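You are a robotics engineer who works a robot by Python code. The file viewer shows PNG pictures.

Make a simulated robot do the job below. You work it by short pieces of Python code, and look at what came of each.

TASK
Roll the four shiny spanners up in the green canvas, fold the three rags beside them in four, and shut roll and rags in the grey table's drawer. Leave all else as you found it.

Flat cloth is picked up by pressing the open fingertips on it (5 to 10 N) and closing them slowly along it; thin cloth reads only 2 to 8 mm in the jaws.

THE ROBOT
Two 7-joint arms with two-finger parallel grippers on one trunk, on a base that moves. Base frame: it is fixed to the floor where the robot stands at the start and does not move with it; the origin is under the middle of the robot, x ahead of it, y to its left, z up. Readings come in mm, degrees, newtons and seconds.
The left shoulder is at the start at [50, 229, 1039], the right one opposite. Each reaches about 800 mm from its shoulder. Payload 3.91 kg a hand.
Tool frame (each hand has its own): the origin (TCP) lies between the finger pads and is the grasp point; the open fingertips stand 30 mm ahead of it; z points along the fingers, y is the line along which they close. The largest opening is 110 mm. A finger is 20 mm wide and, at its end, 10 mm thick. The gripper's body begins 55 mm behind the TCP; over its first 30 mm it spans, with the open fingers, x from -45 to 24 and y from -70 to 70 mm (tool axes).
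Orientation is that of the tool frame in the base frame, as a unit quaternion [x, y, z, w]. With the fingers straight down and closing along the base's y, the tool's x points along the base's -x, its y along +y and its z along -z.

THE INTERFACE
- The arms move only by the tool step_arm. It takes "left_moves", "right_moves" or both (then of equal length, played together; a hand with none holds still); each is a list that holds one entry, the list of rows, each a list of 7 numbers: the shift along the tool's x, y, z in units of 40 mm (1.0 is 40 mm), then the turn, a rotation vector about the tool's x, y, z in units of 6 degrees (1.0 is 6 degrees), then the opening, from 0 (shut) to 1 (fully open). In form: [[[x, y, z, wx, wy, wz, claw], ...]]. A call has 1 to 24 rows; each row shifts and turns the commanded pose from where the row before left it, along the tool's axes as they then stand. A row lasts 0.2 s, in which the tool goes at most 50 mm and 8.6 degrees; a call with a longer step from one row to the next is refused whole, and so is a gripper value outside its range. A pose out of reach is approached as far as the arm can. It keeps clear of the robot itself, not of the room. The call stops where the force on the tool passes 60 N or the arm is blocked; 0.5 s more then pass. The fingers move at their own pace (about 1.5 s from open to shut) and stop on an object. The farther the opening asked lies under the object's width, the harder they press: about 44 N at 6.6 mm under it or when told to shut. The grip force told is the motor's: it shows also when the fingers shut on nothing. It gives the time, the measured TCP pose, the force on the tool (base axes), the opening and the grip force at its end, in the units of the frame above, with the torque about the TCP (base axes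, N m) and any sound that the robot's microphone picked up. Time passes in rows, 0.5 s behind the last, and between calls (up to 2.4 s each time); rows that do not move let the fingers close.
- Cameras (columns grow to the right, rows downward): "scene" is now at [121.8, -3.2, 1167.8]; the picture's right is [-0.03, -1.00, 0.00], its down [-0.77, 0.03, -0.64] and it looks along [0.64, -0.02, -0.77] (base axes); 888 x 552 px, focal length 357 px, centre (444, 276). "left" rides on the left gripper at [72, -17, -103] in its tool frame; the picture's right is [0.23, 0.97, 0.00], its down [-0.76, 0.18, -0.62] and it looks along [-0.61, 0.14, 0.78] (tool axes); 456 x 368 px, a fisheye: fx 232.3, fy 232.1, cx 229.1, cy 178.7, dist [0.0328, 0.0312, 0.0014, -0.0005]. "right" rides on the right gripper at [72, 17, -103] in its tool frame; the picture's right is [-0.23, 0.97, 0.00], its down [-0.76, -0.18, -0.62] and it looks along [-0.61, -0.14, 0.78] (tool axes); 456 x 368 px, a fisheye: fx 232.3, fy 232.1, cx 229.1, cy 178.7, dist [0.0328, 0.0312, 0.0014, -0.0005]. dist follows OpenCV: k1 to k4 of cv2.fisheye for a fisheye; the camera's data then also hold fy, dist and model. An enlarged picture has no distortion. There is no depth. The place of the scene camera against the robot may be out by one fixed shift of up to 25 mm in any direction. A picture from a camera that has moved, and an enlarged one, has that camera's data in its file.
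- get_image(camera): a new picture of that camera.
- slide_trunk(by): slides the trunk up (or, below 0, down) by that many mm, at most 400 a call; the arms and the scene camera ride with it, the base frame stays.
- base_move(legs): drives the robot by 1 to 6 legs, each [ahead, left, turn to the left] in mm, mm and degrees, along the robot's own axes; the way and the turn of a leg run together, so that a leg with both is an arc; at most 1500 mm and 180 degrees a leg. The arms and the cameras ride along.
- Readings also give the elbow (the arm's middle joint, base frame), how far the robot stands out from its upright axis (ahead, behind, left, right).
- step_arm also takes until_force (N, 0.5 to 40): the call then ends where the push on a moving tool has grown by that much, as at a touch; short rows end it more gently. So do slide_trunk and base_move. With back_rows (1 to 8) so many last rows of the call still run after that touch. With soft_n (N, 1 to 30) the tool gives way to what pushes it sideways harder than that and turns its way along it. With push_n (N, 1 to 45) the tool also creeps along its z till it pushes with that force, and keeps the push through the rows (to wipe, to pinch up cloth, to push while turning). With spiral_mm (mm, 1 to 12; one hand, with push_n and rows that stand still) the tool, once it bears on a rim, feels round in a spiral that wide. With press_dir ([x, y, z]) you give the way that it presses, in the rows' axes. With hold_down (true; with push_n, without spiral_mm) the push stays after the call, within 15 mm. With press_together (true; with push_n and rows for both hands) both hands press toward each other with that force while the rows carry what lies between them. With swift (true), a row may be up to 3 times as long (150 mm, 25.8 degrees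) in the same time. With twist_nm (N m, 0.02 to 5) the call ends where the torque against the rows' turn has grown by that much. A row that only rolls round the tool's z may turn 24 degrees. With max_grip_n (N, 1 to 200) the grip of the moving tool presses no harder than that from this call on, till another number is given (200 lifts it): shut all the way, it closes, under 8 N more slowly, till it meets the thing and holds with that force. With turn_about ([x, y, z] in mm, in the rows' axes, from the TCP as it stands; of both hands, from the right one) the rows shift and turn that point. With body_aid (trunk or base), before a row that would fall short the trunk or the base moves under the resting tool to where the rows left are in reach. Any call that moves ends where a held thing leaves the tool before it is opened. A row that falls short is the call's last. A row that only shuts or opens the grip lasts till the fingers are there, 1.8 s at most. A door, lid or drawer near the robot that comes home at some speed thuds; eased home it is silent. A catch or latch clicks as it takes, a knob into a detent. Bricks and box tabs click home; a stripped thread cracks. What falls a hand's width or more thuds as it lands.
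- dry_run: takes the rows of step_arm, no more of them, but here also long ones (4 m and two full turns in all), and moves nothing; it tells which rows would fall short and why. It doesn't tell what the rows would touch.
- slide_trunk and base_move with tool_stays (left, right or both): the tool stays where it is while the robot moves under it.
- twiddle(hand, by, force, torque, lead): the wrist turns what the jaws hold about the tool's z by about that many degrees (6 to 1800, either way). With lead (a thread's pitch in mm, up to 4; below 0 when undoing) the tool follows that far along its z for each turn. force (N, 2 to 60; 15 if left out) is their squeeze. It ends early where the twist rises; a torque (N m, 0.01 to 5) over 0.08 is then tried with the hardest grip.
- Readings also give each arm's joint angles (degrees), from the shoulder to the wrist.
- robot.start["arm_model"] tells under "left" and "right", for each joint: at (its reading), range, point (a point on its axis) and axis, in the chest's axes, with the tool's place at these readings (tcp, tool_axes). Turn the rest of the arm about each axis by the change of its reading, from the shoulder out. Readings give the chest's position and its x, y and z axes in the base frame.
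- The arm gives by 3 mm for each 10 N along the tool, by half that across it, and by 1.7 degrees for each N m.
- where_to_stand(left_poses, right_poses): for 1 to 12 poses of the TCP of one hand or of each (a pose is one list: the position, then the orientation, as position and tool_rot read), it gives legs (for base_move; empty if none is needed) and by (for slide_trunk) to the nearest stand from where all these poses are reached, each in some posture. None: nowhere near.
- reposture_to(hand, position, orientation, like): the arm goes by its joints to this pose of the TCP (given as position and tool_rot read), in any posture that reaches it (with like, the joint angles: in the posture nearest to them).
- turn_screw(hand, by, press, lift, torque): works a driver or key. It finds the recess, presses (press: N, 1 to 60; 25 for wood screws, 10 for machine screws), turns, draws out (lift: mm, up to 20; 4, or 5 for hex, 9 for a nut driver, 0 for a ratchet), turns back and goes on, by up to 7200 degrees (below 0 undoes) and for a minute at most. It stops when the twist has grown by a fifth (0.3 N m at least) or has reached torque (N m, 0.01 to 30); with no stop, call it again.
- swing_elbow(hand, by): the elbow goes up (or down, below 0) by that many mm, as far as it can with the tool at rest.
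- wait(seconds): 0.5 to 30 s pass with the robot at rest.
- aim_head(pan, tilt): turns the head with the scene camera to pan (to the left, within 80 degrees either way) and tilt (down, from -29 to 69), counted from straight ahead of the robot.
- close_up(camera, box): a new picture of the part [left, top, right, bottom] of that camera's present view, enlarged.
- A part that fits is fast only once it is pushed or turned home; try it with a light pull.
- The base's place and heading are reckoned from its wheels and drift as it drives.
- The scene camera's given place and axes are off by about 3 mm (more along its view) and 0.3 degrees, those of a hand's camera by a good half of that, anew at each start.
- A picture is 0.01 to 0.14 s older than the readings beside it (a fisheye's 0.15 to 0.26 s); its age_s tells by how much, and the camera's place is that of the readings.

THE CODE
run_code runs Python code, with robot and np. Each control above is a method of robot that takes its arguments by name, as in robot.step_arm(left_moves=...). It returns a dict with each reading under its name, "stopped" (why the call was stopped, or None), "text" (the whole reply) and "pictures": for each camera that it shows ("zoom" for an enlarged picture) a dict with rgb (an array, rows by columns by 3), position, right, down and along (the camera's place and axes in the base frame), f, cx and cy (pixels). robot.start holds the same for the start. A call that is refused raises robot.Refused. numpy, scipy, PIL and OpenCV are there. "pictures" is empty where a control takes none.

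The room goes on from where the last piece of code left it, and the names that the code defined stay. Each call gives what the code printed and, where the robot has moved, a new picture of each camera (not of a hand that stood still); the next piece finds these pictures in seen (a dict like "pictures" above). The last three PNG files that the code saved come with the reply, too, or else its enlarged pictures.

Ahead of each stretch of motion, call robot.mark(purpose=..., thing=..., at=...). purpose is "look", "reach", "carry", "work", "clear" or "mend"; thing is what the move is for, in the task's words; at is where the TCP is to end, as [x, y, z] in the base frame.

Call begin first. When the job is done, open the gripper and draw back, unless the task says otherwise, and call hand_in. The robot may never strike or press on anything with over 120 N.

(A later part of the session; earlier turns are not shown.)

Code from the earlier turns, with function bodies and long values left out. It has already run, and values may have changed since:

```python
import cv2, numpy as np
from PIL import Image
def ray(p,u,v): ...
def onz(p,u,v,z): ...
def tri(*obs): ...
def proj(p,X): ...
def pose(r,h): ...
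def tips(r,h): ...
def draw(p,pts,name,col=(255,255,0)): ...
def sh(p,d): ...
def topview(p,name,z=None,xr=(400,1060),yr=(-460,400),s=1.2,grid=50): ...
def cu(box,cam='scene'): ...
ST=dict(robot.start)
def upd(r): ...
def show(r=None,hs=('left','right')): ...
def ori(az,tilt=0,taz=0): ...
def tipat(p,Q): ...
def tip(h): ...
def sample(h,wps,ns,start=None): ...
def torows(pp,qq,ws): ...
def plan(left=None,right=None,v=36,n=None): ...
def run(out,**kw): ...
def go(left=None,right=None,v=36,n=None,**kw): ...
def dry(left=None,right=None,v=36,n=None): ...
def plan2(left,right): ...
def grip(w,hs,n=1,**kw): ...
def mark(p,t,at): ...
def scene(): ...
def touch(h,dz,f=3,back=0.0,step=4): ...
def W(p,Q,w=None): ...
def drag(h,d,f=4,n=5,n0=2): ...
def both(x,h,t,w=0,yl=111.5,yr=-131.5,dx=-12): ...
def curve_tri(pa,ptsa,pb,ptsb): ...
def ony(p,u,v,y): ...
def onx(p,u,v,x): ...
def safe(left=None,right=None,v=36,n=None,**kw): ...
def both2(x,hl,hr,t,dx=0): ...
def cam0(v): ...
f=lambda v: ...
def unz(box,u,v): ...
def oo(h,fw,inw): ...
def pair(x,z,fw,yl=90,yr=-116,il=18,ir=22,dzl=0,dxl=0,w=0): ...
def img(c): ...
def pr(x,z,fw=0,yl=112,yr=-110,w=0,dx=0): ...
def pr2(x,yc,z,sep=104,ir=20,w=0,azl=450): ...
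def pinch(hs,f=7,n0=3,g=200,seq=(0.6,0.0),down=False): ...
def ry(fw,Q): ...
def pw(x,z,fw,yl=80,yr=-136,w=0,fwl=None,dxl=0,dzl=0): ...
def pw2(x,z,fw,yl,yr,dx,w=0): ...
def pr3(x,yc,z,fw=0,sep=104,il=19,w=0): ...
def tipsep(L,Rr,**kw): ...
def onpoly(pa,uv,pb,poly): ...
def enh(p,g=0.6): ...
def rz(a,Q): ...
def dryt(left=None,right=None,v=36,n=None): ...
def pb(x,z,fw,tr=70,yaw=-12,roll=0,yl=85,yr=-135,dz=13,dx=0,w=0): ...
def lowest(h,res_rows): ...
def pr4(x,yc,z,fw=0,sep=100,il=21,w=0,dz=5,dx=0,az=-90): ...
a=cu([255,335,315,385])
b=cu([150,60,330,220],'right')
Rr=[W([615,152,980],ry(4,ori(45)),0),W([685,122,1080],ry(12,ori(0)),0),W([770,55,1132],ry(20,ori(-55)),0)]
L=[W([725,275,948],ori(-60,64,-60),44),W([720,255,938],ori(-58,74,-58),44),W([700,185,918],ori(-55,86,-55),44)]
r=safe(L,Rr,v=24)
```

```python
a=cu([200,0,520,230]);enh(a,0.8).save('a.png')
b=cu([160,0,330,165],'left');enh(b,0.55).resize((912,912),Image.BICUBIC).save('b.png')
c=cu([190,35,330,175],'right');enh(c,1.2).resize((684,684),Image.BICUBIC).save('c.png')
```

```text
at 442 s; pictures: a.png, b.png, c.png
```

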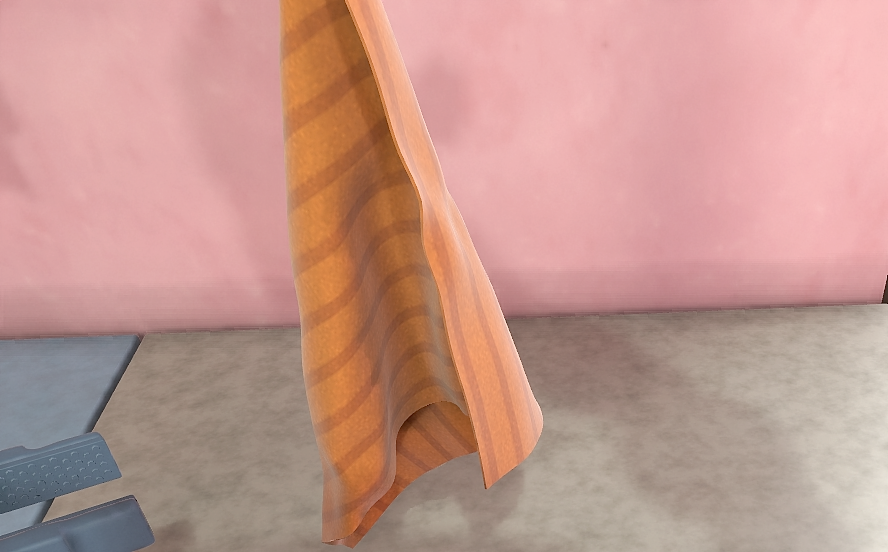

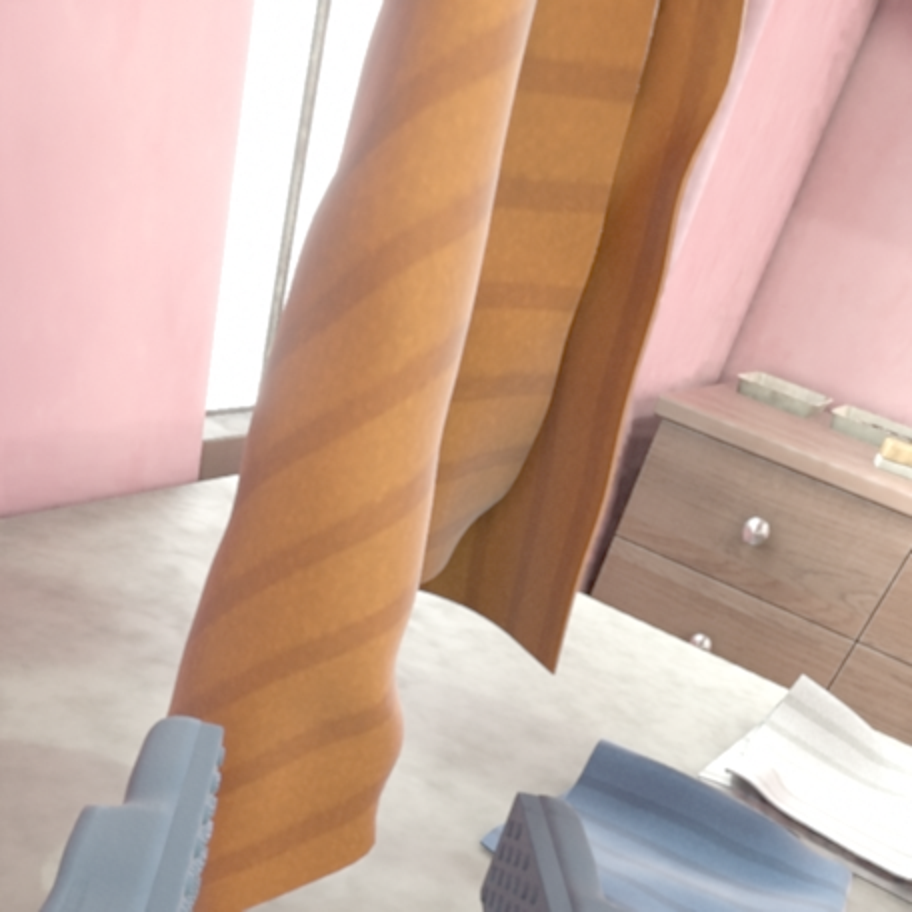

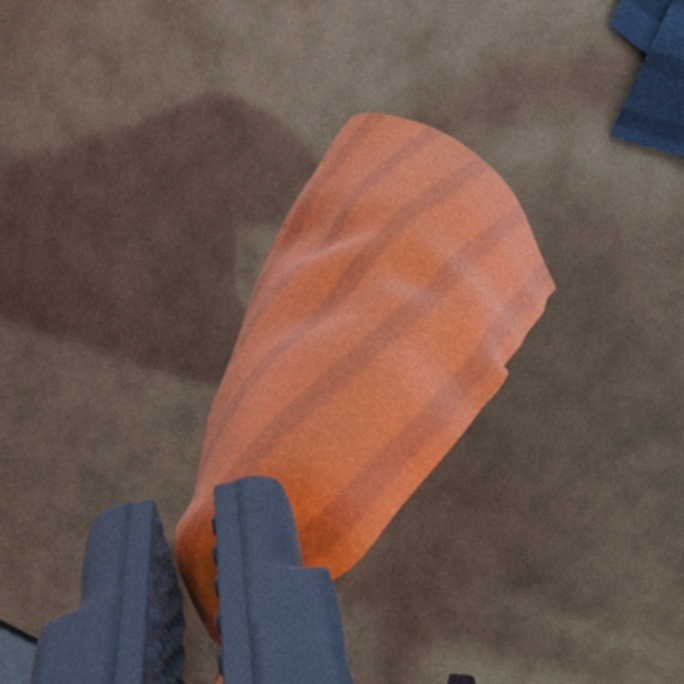

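```python
print(tri((a,486,489),(b,555/2,672/2),(c,555/1.5,288/1.5)))
for uv in [(520,200),(490,165),(450,135),(365,113)]: print(np.round(onz(c,uv[0]/1.5,uv[1]/1.5,905)))
eA=np.array([(555,672),(580,585),(612,480),(635,380),(665,270),(685,180),(738,50)])/2
for uv in [(478,440),(466,400),(440,310)]: print('A',onpoly(a,uv,b,eA))
eC=np.array([(555,672),(520,642),(470,607),(422,590)])/2
for uv in [(500,478),(520,464),(537,440)]: print('C',onpoly(a,uv,b,eC))
eI=np.array([(422,588),(445,565),(470,525),(510,490),(545,420)])/2
for uv in [(465,415),(445,402),(415,412),(397,440)]: print('I',onpoly(a,uv,b,eI))
print('leftfold',tri((a,322,541),(b,372/2,850/2)))
```

```text
(array([727.1,  29.4, 887. ]), [4.3, 3.6, 6.0])
[750.   5. 905.]
[763.   1. 905.]
[779.  -2. 905.]
[807.   4. 905.]
A (array([731.7,  32.7, 916.2]), np.float64(0.4))
A (array([732.2,  35. , 937.4]), np.float64(0.3))
A (array([736.3,  39.7, 977.9]), np.float64(0.4))
C (array([742. ,  27.1, 885.6]), np.float64(0.2))
C (array([755.8,  18.1, 883.5]), np.float64(0.2))
C (array([779.4,  10.7, 881.1]), np.float64(0.1))
I (array([766. ,  43.8, 906.7]), np.float64(0.1))
I (array([759.2,  50.8, 918.9]), np.float64(0.2))
I (array([754.6,  65.2, 916.6]), np.float64(0.2))
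I (array([751.7,  76.6, 902.8]), np.float64(12.3))
leftfold (array([726.5, 120.3, 861.1]), [0.8, 0.8])
at 442 s; pictures: none, as the robot has not moved
```

```python
L=[W([690,110,905],ori(-48,88,-48),40),W([700,56,898],ori(-40,89,-40),34),W([747,20,897],ori(-37,89,-37),34)]
mark('reach','orange rag',L[-1][0])
r=safe(L,None,v=[26,22,16])
print(tip('left'),tip('right'))
a=cu([270,110,480,260]);b=cu([140,50,330,220],'left')
enh(a,0.8).save('a.png');enh(b).resize((684,684),Image.BICUBIC).save('b.png')
```

```text
t 446.9 stopped None
  left [723.3  40.1 898.1] z [0.8, -0.6, -0.02] x [0.01, -0.02, 1.0] F [ 1.6 -1.3 -0.8] w 34.1 g 0.1 q [16, 38, -36, 130, 6, -29, -145]
  > left joints allow a turn about the tool's z of: [130.0, -130.0]
  > the left forearm leant on something, up to 32 N
[747.3  22.1 897.5] [ 769.1   55.9 1132.4]
at 448 s; pictures: scene, left, a.png, b.png
```

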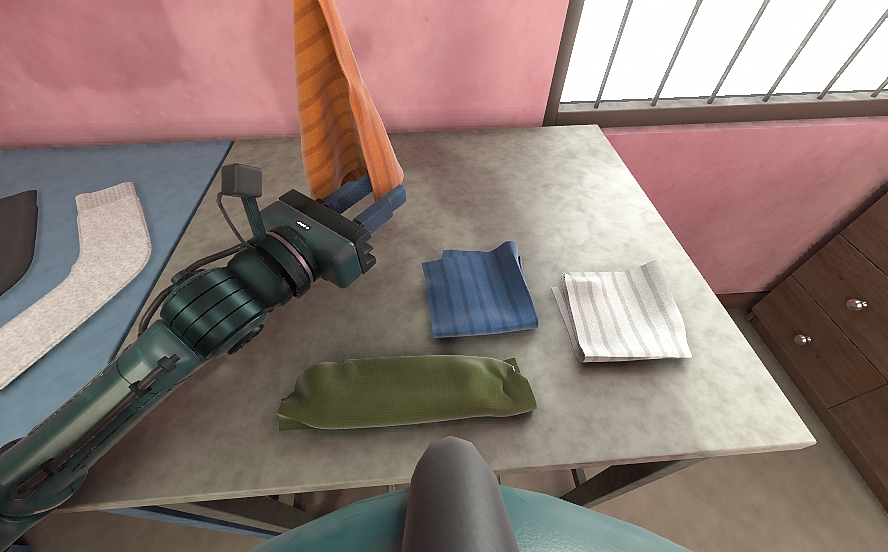

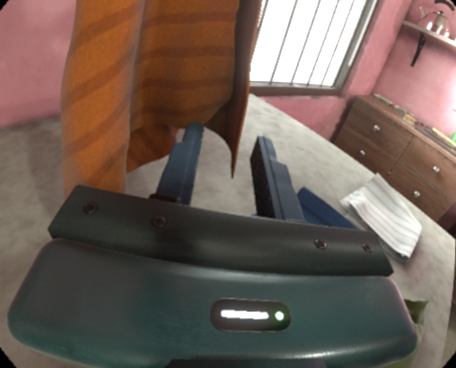

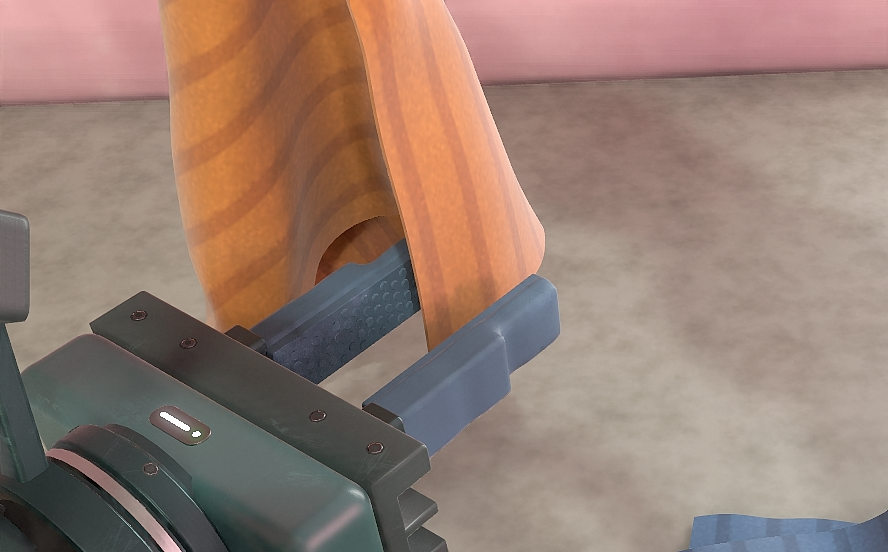

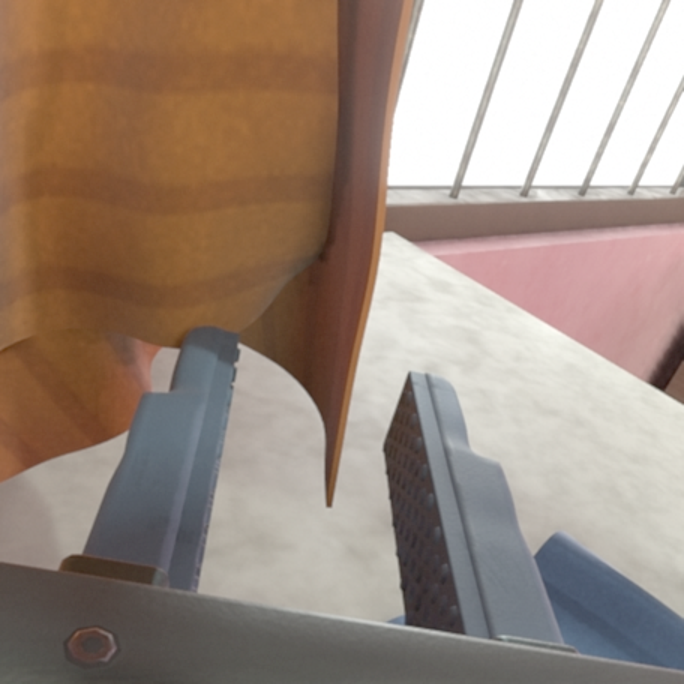

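```python
print(ST['text'])
```

```text
time_s: 446.9
left_position: [723.3, 40.1, 898.1]
left_tool_rot: [0.676, -0.229, 0.666, 0.217]
left_force: [1.6, -1.3, -0.8]
left_torque: [-0.07, -0.17, 0.0]
left_width: 34.1
left_finger_force: 0.1
left_joint angles: [16.4, 38.5, -36.3, 129.5, 5.8, -29.1, -145.2]
left_elbow: [395.9, 377.0, 801.1]
right_position: [759.0, 55.9, 1160.6]
right_tool_rot: [0.875, -0.452, 0.152, -0.078]
right_force: [-0.6, 0.1, -0.5]
right_torque: [0.01, -0.09, -0.01]
right_width: 7.8
right_finger_force: 28.6
right_joint angles: [128.6, -13.5, -91.1, 40.2, -73.8, 100.4, 109.7]
right_elbow: [543.1, -173.0, 1221.0]
left joints allow a turn about the tool's z of: [130.0, -130.0]
the left forearm leant on something, up to 32 N
trunk travel left (down, up): [-255.0, 248.0]
robot x, y, heading: [257.6, -37.8, 0.0]
stands out: [540.0, 300.0, 480.0, 300.0]
chest position: [259.6, -37.2, 1035.8]
chest axes: [[1.0, 0.0011, 0.0017], [-0.0012, 1.0, 0.001], [-0.0017, -0.001, 1.0]]
head pan, tilt: [-2.0, 50.4]
at 448 s; pictures: none, as the robot has not moved
```

```python
mark('mend','orange rag',pose(ST,'left')[0])
r=upd(robot.swing_elbow(hand='left',by=150));show(r,['left']);print(r['left_elbow'])
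b=cu([140,50,330,220],'left');enh(b).resize((684,684),Image.BICUBIC).save('b.png')
am=robot.start['arm_model'];print(am['left'])
```

```text
t 449.3 stopped None
  left [724.1  38.3 897.6] z [0.8, -0.6, -0.01] x [0.01, -0.01, 1.0] F [ 1.7 -1.2 -0.4] w 34.1 g 0.1 q [62, 55, -90, 129, -34, -40, -80]
  > the left forearm leant on something, up to 40 N
[482.0, 436.1, 946.0]
{'at': [93.33, 36.97, -82.46, 100.84, -85.75, 98.65, -115.15], 'range': [[-66.0, 170.0], [-23.0, 147.0], [-147.0, 147.0], [2.0, 144.0], [-164.0, 164.0], [-115.0, 115.0], [-172.0, 172.0]], 'point': [[50.0, 164.6, 0.0], [50.0, 229.0, 0.0], [124.2, 284.9, 4.3], [309.0, 399.6, 17.7], [367.9, 322.9, 34.0], [455.0, 141.1, 65.4], [455.3, 141.0, 10.4]], 'axis': [[0.0, -1.0, 0.0], [-0.0581, 0.0, 0.9983], [-0.7976, -0.6013, -0.0464], [0.1364, -0.1049, -0.9851], [-0.4271, 0.891, -0.154], [0.9015, 0.4327, 0.0035], [-0.0048, 0.0018, 1.0]], 'slides': [False, False, False, False, False, False, False], 'tcp': [455.9, 140.8, -124.6], 'tool_axes': [[-1.0, -0.0086, -0.0047], [-0.0086, 1.0, -0.0019], [0.0048, -0.0018, -1.0]]}
at 450 s; pictures: scene, left, b.png
```

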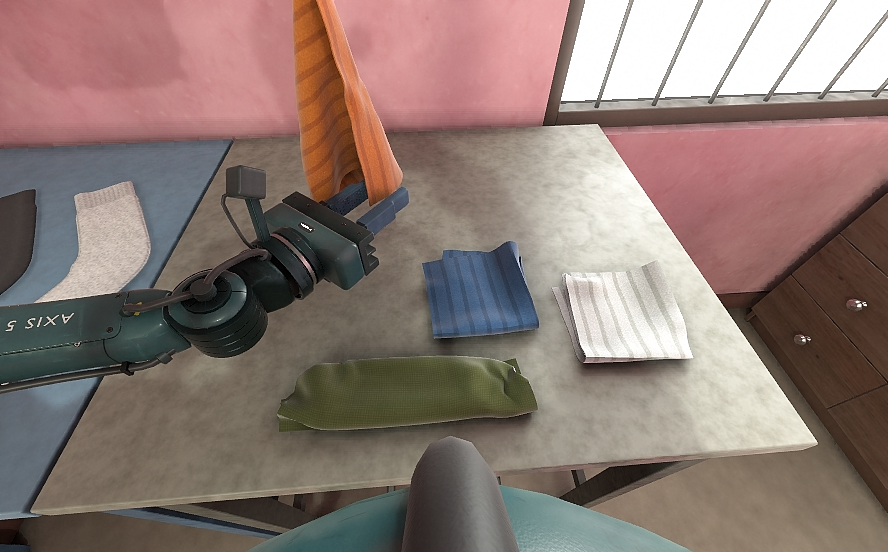

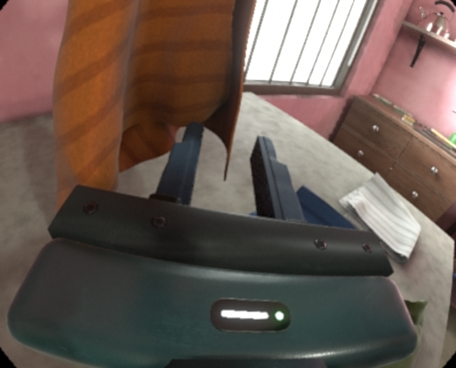

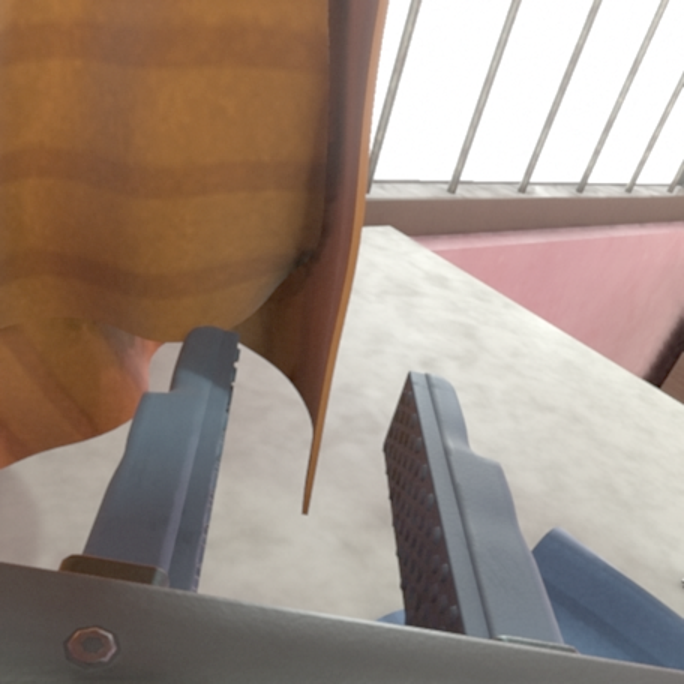

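```python
mark('work','orange rag',(770,150,1110))
grip(0,['left'])
L=[W([745,75,975],ori(-40,55,-40),0),W([768,150,1080],ry(14,ori(-25)),0)]
Rr=[W([785,-35,1135],ry(20,ori(-55)),0),W([790,-50,1050],ry(20,ori(-50)),0)]
res=tipsep(L,Rr,v=26)
d=robot.dry_run(**{h+'_moves':[rows] for h,rows in plan(L,Rr,26).items()});print(d.keys(),d['text'])
```

```text
t 450.3 stopped None
  left [724.2  38.4 897.2] z [0.8, -0.6, -0.01] x [0.01, -0.01, 1.0] F [ 1.5 -1.2 -0.2] w 1.9 g 44.0 q [62, 55, -90, 129, -34, -39, -80]
  > left joints allow a turn about the tool's z of: [130.0, -320.0]
[228. 215. 205. 201. 198. 191. 181. 176. 182. 193. 203.]
dict_keys(['stopped', 'text', 'every row is in reach', 'pictures']) every row is in reach
at 451 s; pictures: scene, left
```

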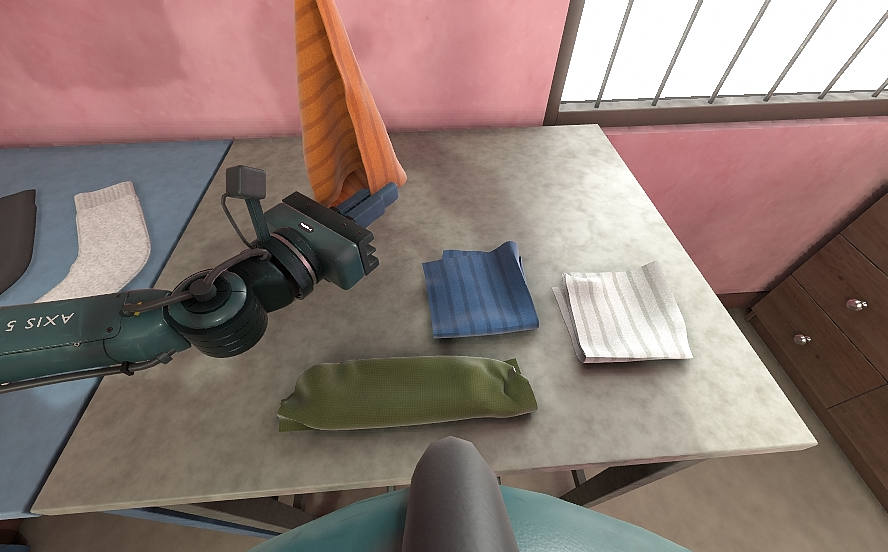

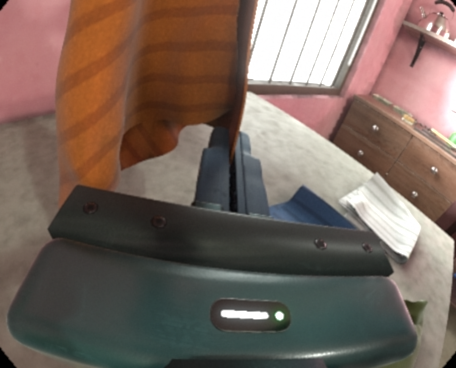

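```python
r=safe(L,Rr,v=26);print(r['left_elbow'],r['right_elbow'])
print(tip('left'),tip('right'))
```

```text
t 453.3 stopped None
  left [ 760.9  149.4 1109. ] z [0.24, 0.0, -0.97] x [0.88, -0.42, 0.21] F [-0.1 -0.7 -0.5] w 1.9 g 44.8 q [135, 34, -110, 83, 116, -92, -160]
  right [ 779.6  -49.8 1078.1] z [0.34, -0.0, -0.94] x [0.6, -0.77, 0.22] F [-0.6  0.3 -0.3] w 7.8 g 28.4 q [122, 12, -94, 75, -79, 91, 114]
  > left joints allow a turn about the tool's z of: [10.0, -340.0]
  > right joints allow a turn about the tool's z of: [60.0, -280.0]
[503.9, 350.0, 1221.9] [574.1, -308.0, 1195.1]
[ 768.   149.5 1079.9] [ 789.8  -49.9 1049.9]
at 454 s; pictures: scene, right, left
```

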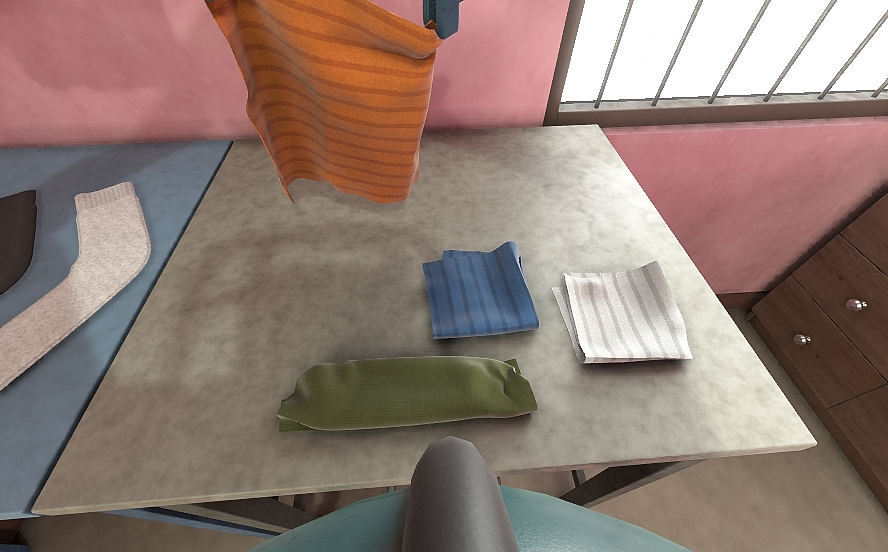

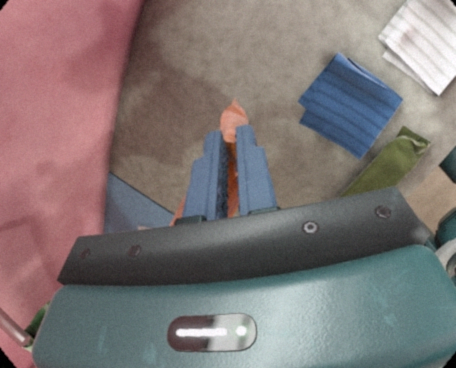

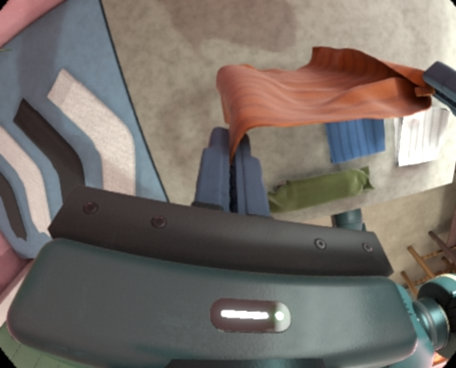

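```python
mark('work','orange rag',(830,110,1163))
L=[W([785,140,1105],ry(16,ori(-18)),0),W([828,110,1137],ry(20,ori(5)),0)]
Rr=[W([785,-70,1045],ori(-20,26,15),30),W([765,-45,975],ori(42,52,50),40)]
print(dryt(L,Rr,v=26))
grip(20,['right'])
r=safe(L,Rr,v=26);print(r['left_elbow'],r['right_elbow'])
```

```text
(12, 'every row is in reach')
t 455.3 stopped None
  right [ 779.5  -49.6 1078.3] z [0.34, 0.0, -0.94] x [0.61, -0.76, 0.22] F [-0.6  0.2 -0.2] w 19.8 g 0.0 q [121, 12, -94, 75, -79, 91, 113]
  > right joints allow a turn about the tool's z of: [60.0, -280.0]
t 459.1 stopped None
  left [ 818.2  109.9 1165.8] z [0.34, -0.0, -0.94] x [0.94, 0.08, 0.34] F [ 0.4 -0.9 -0.9] w 1.9 g 44.3 q [135, 20, -111, 61, 116, -92, -138]
  right [750.1 -63.4 993.3] z [0.51, 0.6, -0.61] x [0.5, 0.37, 0.78] F [-1.4 -0.3 -0.3] w 39.7 g 0.0 q [104, 42, -92, 115, -104, 45, 42]
  > left joints allow a turn about the tool's z of: [30.0, -320.0]
  > right joints allow a turn about the tool's z of: [130.0, -220.0]
[526.0, 279.0, 1242.0] [547.0, -459.0, 1094.9]
at 459 s; pictures: scene, right, left
```

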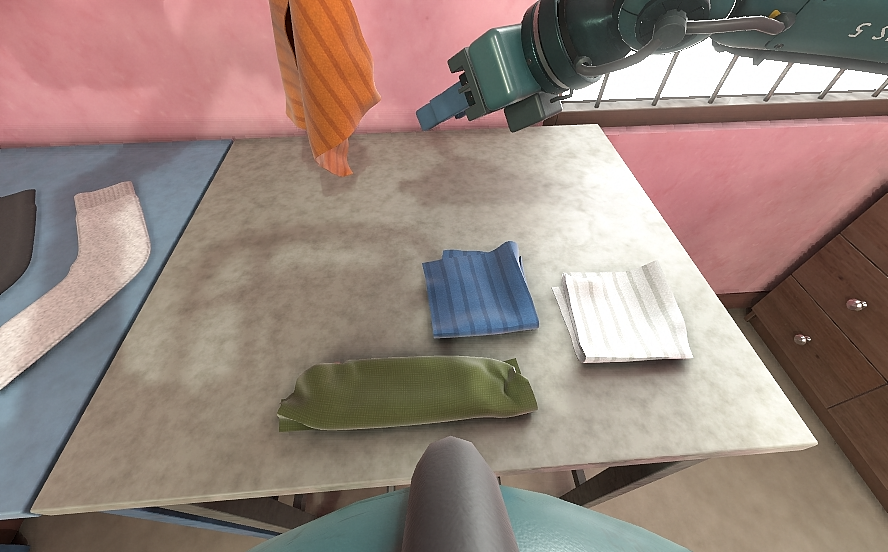

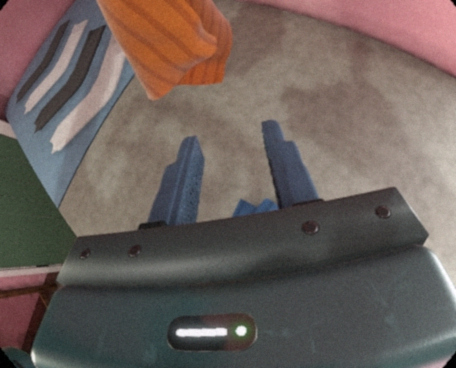

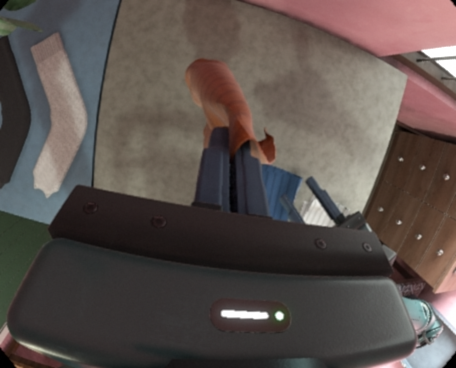

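```python
a=cu([200,0,480,190]);enh(a,0.9).save('a.png')
b=cu([90,0,260,130],'right');enh(b,0.8).resize((912,912),Image.BICUBIC).save('b.png')
c=cu([165,45,305,185],'left');enh(c,0.6).resize((684,684),Image.BICUBIC).save('c.png')
```

```text
at 465 s; pictures: a.png, b.png, c.png
```

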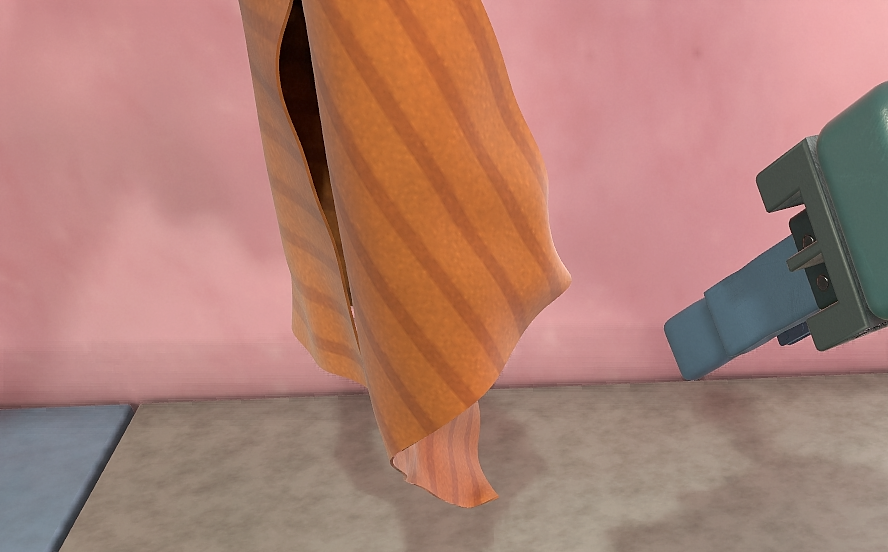

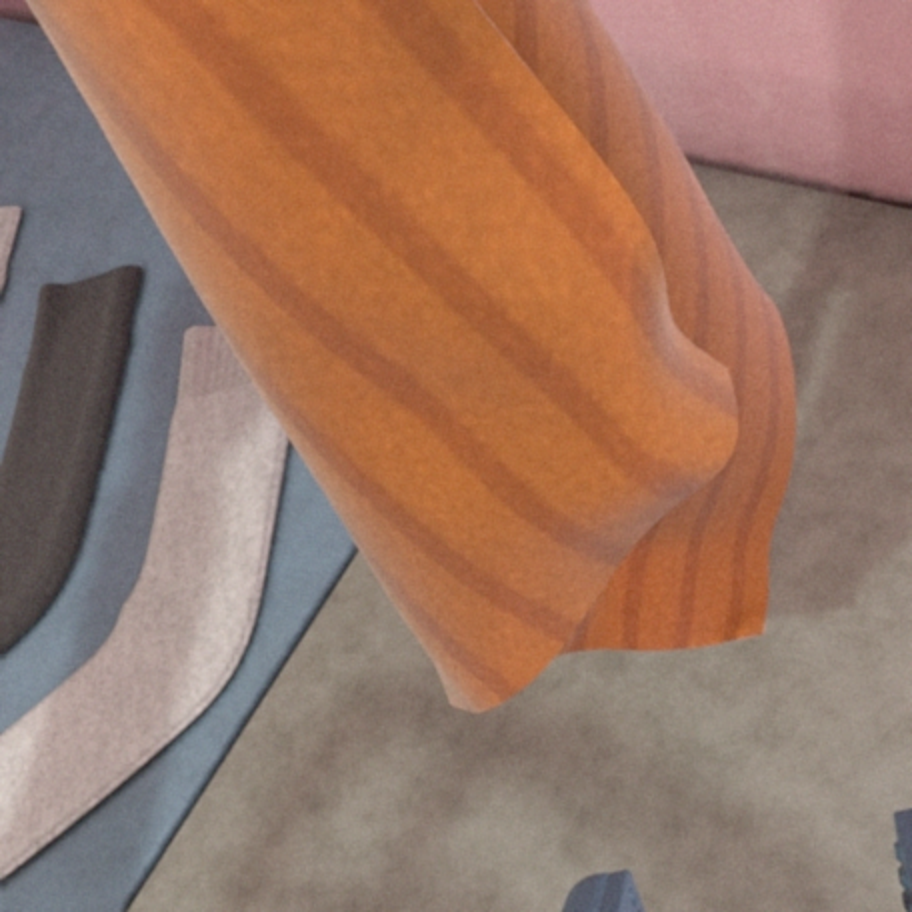

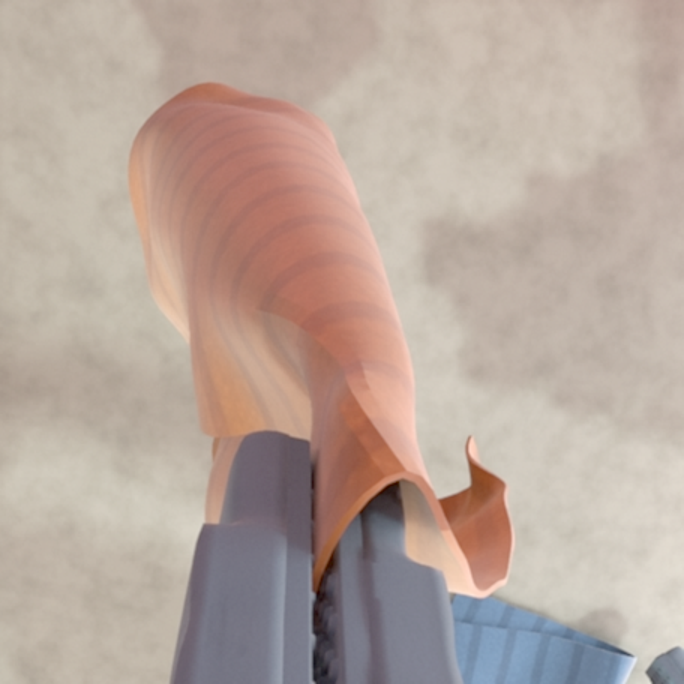

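```python
L=[W([815,125,1135],rz(-20,ori(90,18,-90)) ,0),W([805,135,1135],rz(15,ori(90,48,-90)),0)]
print(dryt(L,None,v=26))
def pm(x,z,fw,tl=70,yaw=12,roll=0,yl=240,yr=20,dz=13,dx=0,w=0):
    return W([x+dx,yl,z+dz],rz(yaw,ori(90-roll,tl,-90)),w),W([x,yr,z],ry(fw,ori(90)),w)
later=[pm(640,1040,12),pm(800,870,0,yaw=20,dx=8,dz=10),pm(900,835,20,tl=62,yaw=30,dx=12,dz=10),pm(720,800,40,tl=42,yaw=0,roll=84,dx=-10,dz=0)]
print(dryt(L+[w[0] for w in later],None,v=26))
```

```text
(15, 'left hand would fall short: row 9 (row 9: joint 6 at its end (1 is at the shoulder); short by 2.0 mm and 7.0 degrees; another posture of the arm reaches the last pose; with body_aid the robot looks for a place from which the rows are in reach)')
(52, 'every row is in reach')
at 465 s; pictures: scene
```

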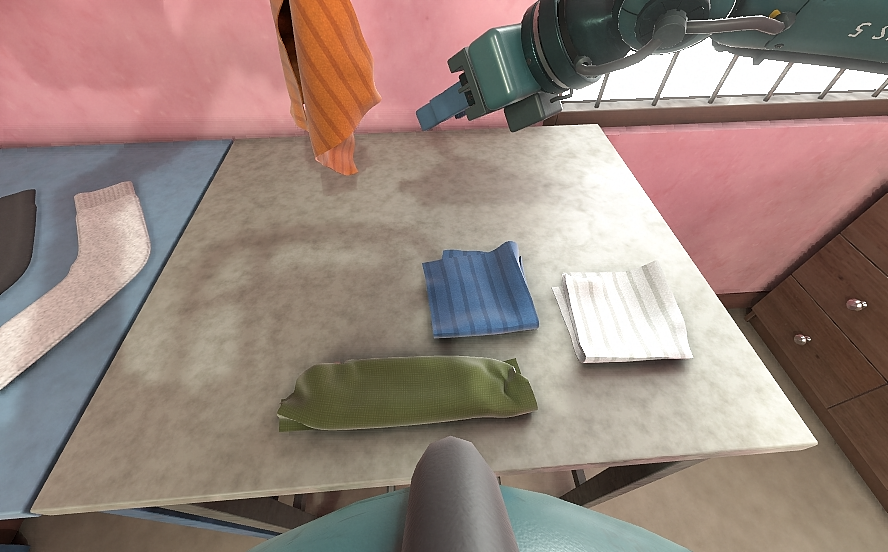

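```python
L=[W([818,122,1136],ori(55,30,-40),0),W([805,135,1135],rz(15,ori(90,48,-90)),0)]
mark('work','orange rag',L[-1][0])
r=safe(L,None,v=26);print(r['left_elbow'])
```

```text
t 468.0 stopped None
  left [ 798.1  156.1 1155.8] z [0.19, -0.72, -0.67] x [-0.18, 0.65, -0.74] F [ 0.2 -0.8 -0.7] w 1.9 g 44.3 q [126, 44, -103, 69, 145, -78, -46]
  > left joints allow a turn about the tool's z of: [130.0, -220.0]
[502.9, 396.1, 1169.9]
at 468 s; pictures: scene, left
```

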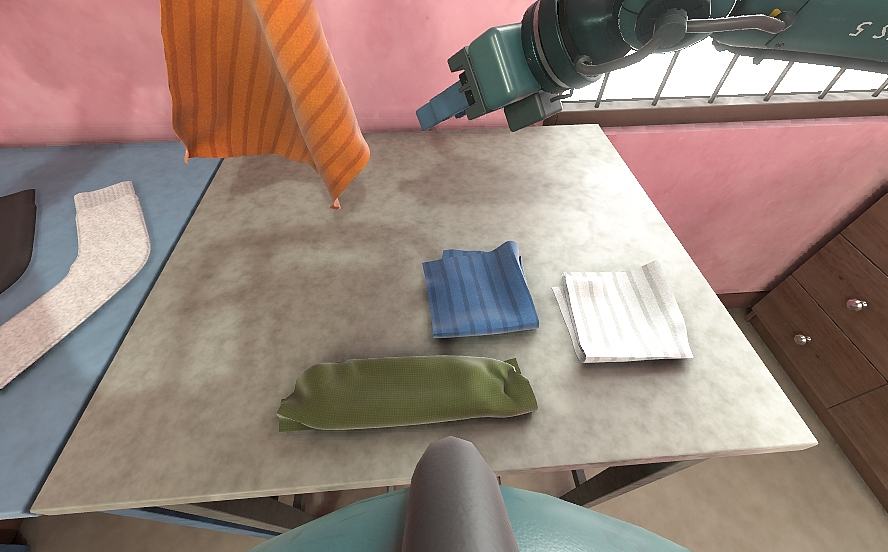

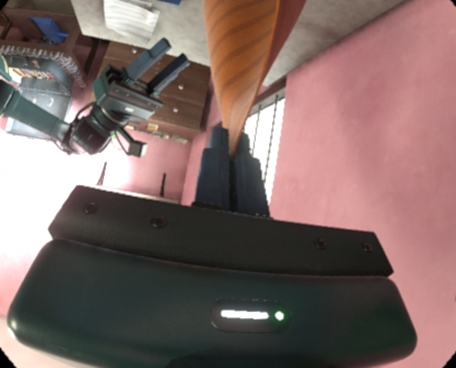

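```python
a=cu([130,0,450,220]);enh(a,0.9).save('a.png')
b=cu([30,0,260,150],'right');enh(b,0.8).resize((912,912),Image.BICUBIC).save('b.png')
c=cu([160,0,330,160],'left');enh(c,0.6).resize((684,684),Image.BICUBIC).save('c.png')
```

```text
at 474 s; pictures: a.png, b.png, c.png
```

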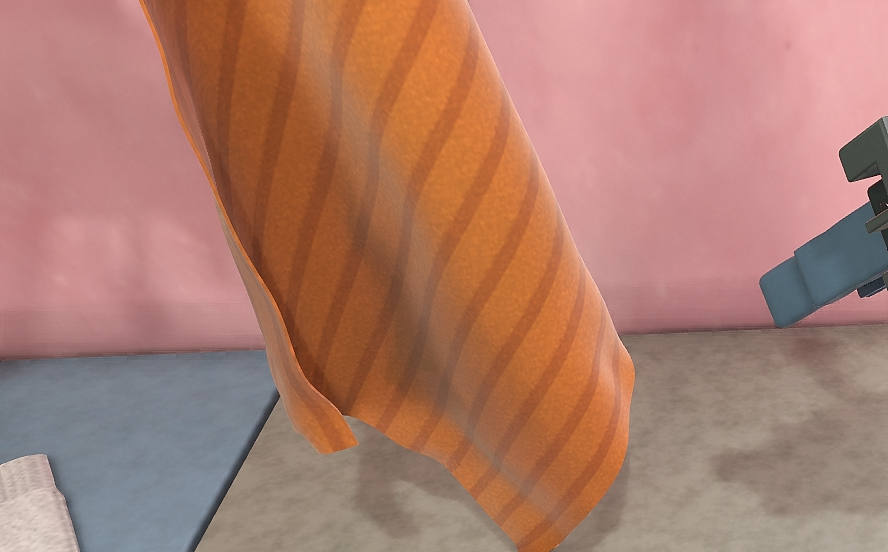

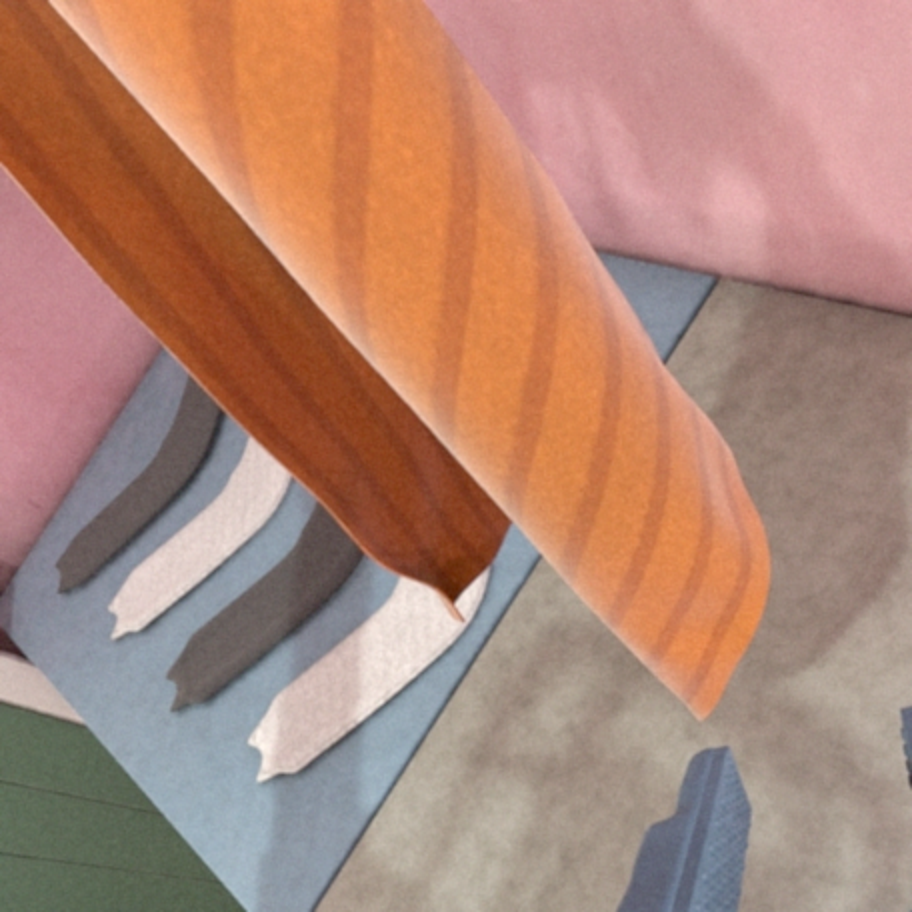

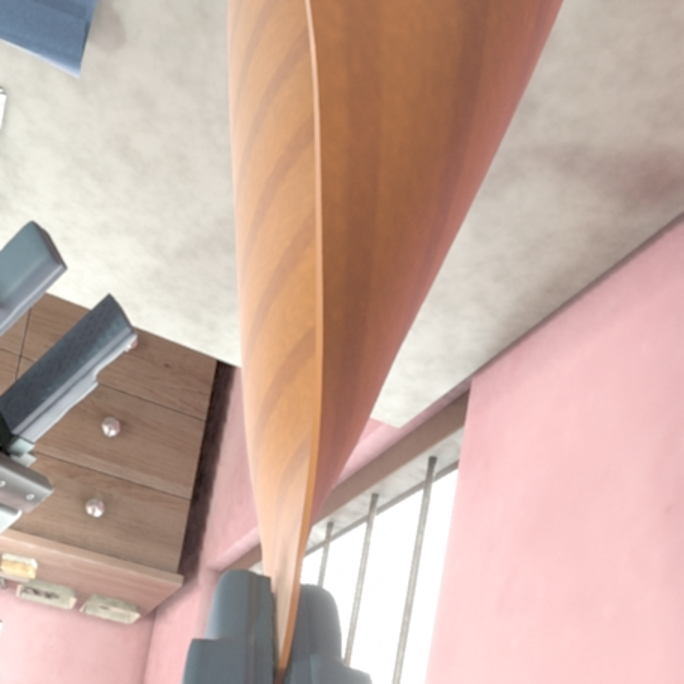

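```python
s0=scene()
a=cu([215,125,315,205]);enh(a,0.9).save('a.png')
b=cu([95,55,185,125],'right');enh(b,0.6).resize((912,912),Image.BICUBIC).save('b.png')
Image.fromarray(s0['rgb'][0:260,120:460]).resize((1020,780)).save('c.png')
```

```text
at 477 s; pictures: a.png, b.png, c.png
```

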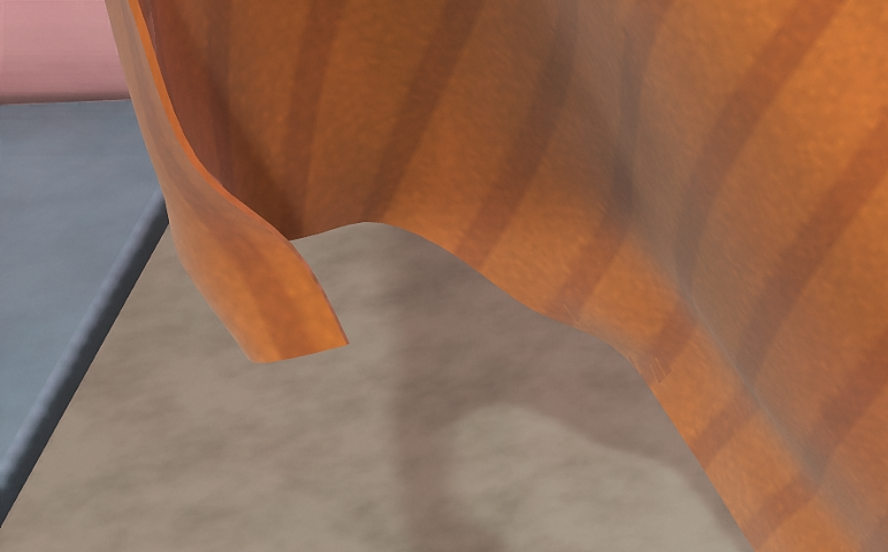

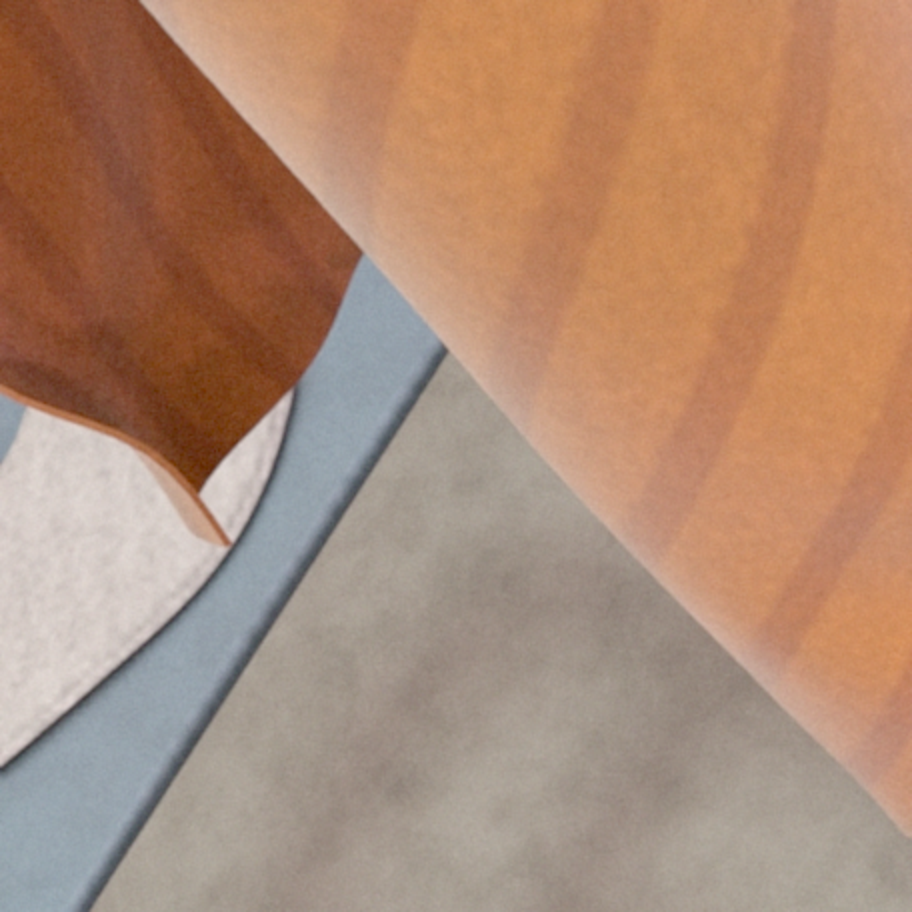

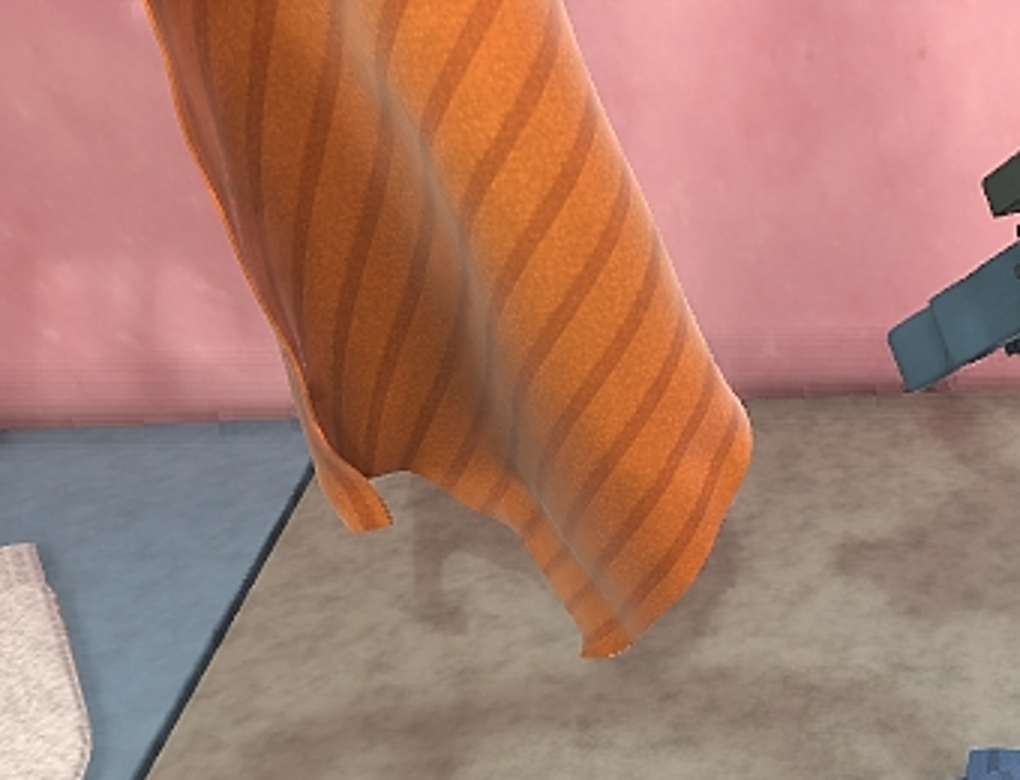

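```python
print('K1',tri((a,349,344),(b,229/2,546/2)))
eA=np.array([(229,546),(180,480),(135,442),(60,415),(0,388)])/2
for uv in [(315,280),(288,240),(230,197),(190,150)]: print('A',onpoly(a,uv,b,eA))
eB=np.array([(229,546),(200,535),(175,505),(200,490),(230,455),(297,385),(330,330),(362,253)])/2
for uv in [(300,355),(255,362),(180,255),(290,240),(370,222)]: print('B',onpoly(a,uv,b,eB))
b2=cu([30,0,260,150],'right')
print('K4',tri((s0,120+585/3,657/3),(b2,703/2,720/2)))
print(tip('left'))
```

```text
K1 (array([745.2, 170.8, 917.6]), [2.8, 2.8])
A (array([749.3, 174.9, 929.6]), np.float64(0.3))
A (array([747.4, 175. , 938.1]), np.float64(0.5))
A (array([744.8, 179. , 947.4]), np.float64(0.4))
A (array([747.4, 183.1, 953.9]), np.float64(35.6))
B (array([755.8, 187.3, 911.1]), np.float64(0.1))
B (array([781.5, 211.7, 892.2]), np.float64(0.0))
B (array([805.1, 230. , 899.5]), np.float64(49.8))
B (array([799.5, 205.4, 905.7]), np.float64(19.1))
B (array([794.9, 187. , 911.9]), np.float64(0.4))
K4 (array([778.6, 123.1, 813.1]), [14.5, 14.5])
[ 803.9  134.6 1135.7]
at 477 s; pictures: 653_zoom.png
```

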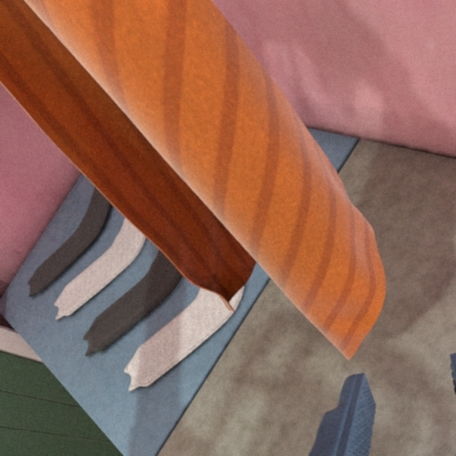

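```python
L=[W([805,135,1137],rz(38,ori(90,48,-90)),0),W([805,135,1138],rz(60,ori(90,48,-90)),0)]
Rr=[W([755,-10,955],ori(70,58,75),40),W([745,35,938],ori(92,73,92),40)]
mark('reach','orange rag',Rr[-1][0])
r=safe(L,Rr,v=16,n=[6,6]);print(r['left_elbow'],r['right_elbow'])
```

```text
t 479.4 stopped None
  left [ 785.9  146.6 1157.5] z [0.65, -0.37, -0.67] x [-0.58, 0.33, -0.75] F [ 0.3 -1.2 -0.6] w 1.9 g 43.7 q [146, 48, -118, 98, 114, -55, 17]
  right [746.4   6.4 946.1] z [-0.04, 0.96, -0.29] x [-0.02, 0.29, 0.96] F [-1.3 -0.9  0.1] w 39.7 g 0.1 q [71, 31, -69, 92, -53, 45, -55]
  > left joints allow a turn about the tool's z of: [190.0, -170.0]
  > right joints allow a turn about the tool's z of: [300.0, -120.0]
[443.0, 409.9, 1214.0] [573.2, -411.1, 952.2]
at 480 s; pictures: scene, right, left
```

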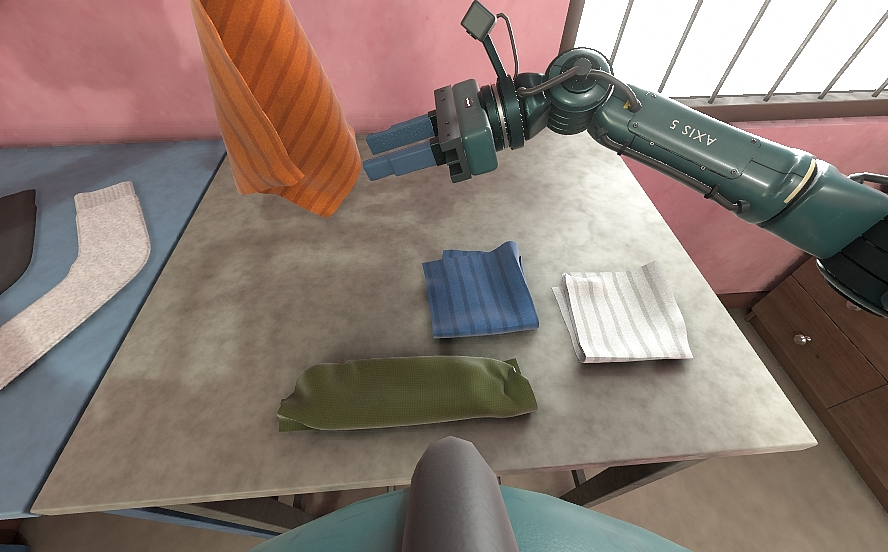

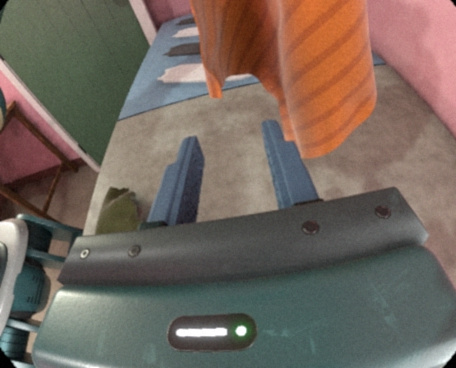

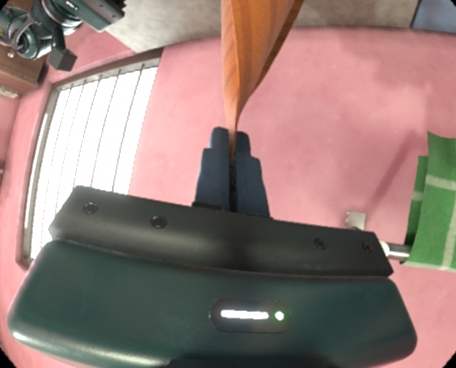

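```python
for i in range(3):
    a=cu([215,110,375,230]);b=cu([170,20,330,165],'right')
enh(a,0.9).save('a.png');enh(b,0.7).resize((912,912),Image.BICUBIC).save('b.png')
```

```text
at 480 s; pictures: a.png, b.png
```

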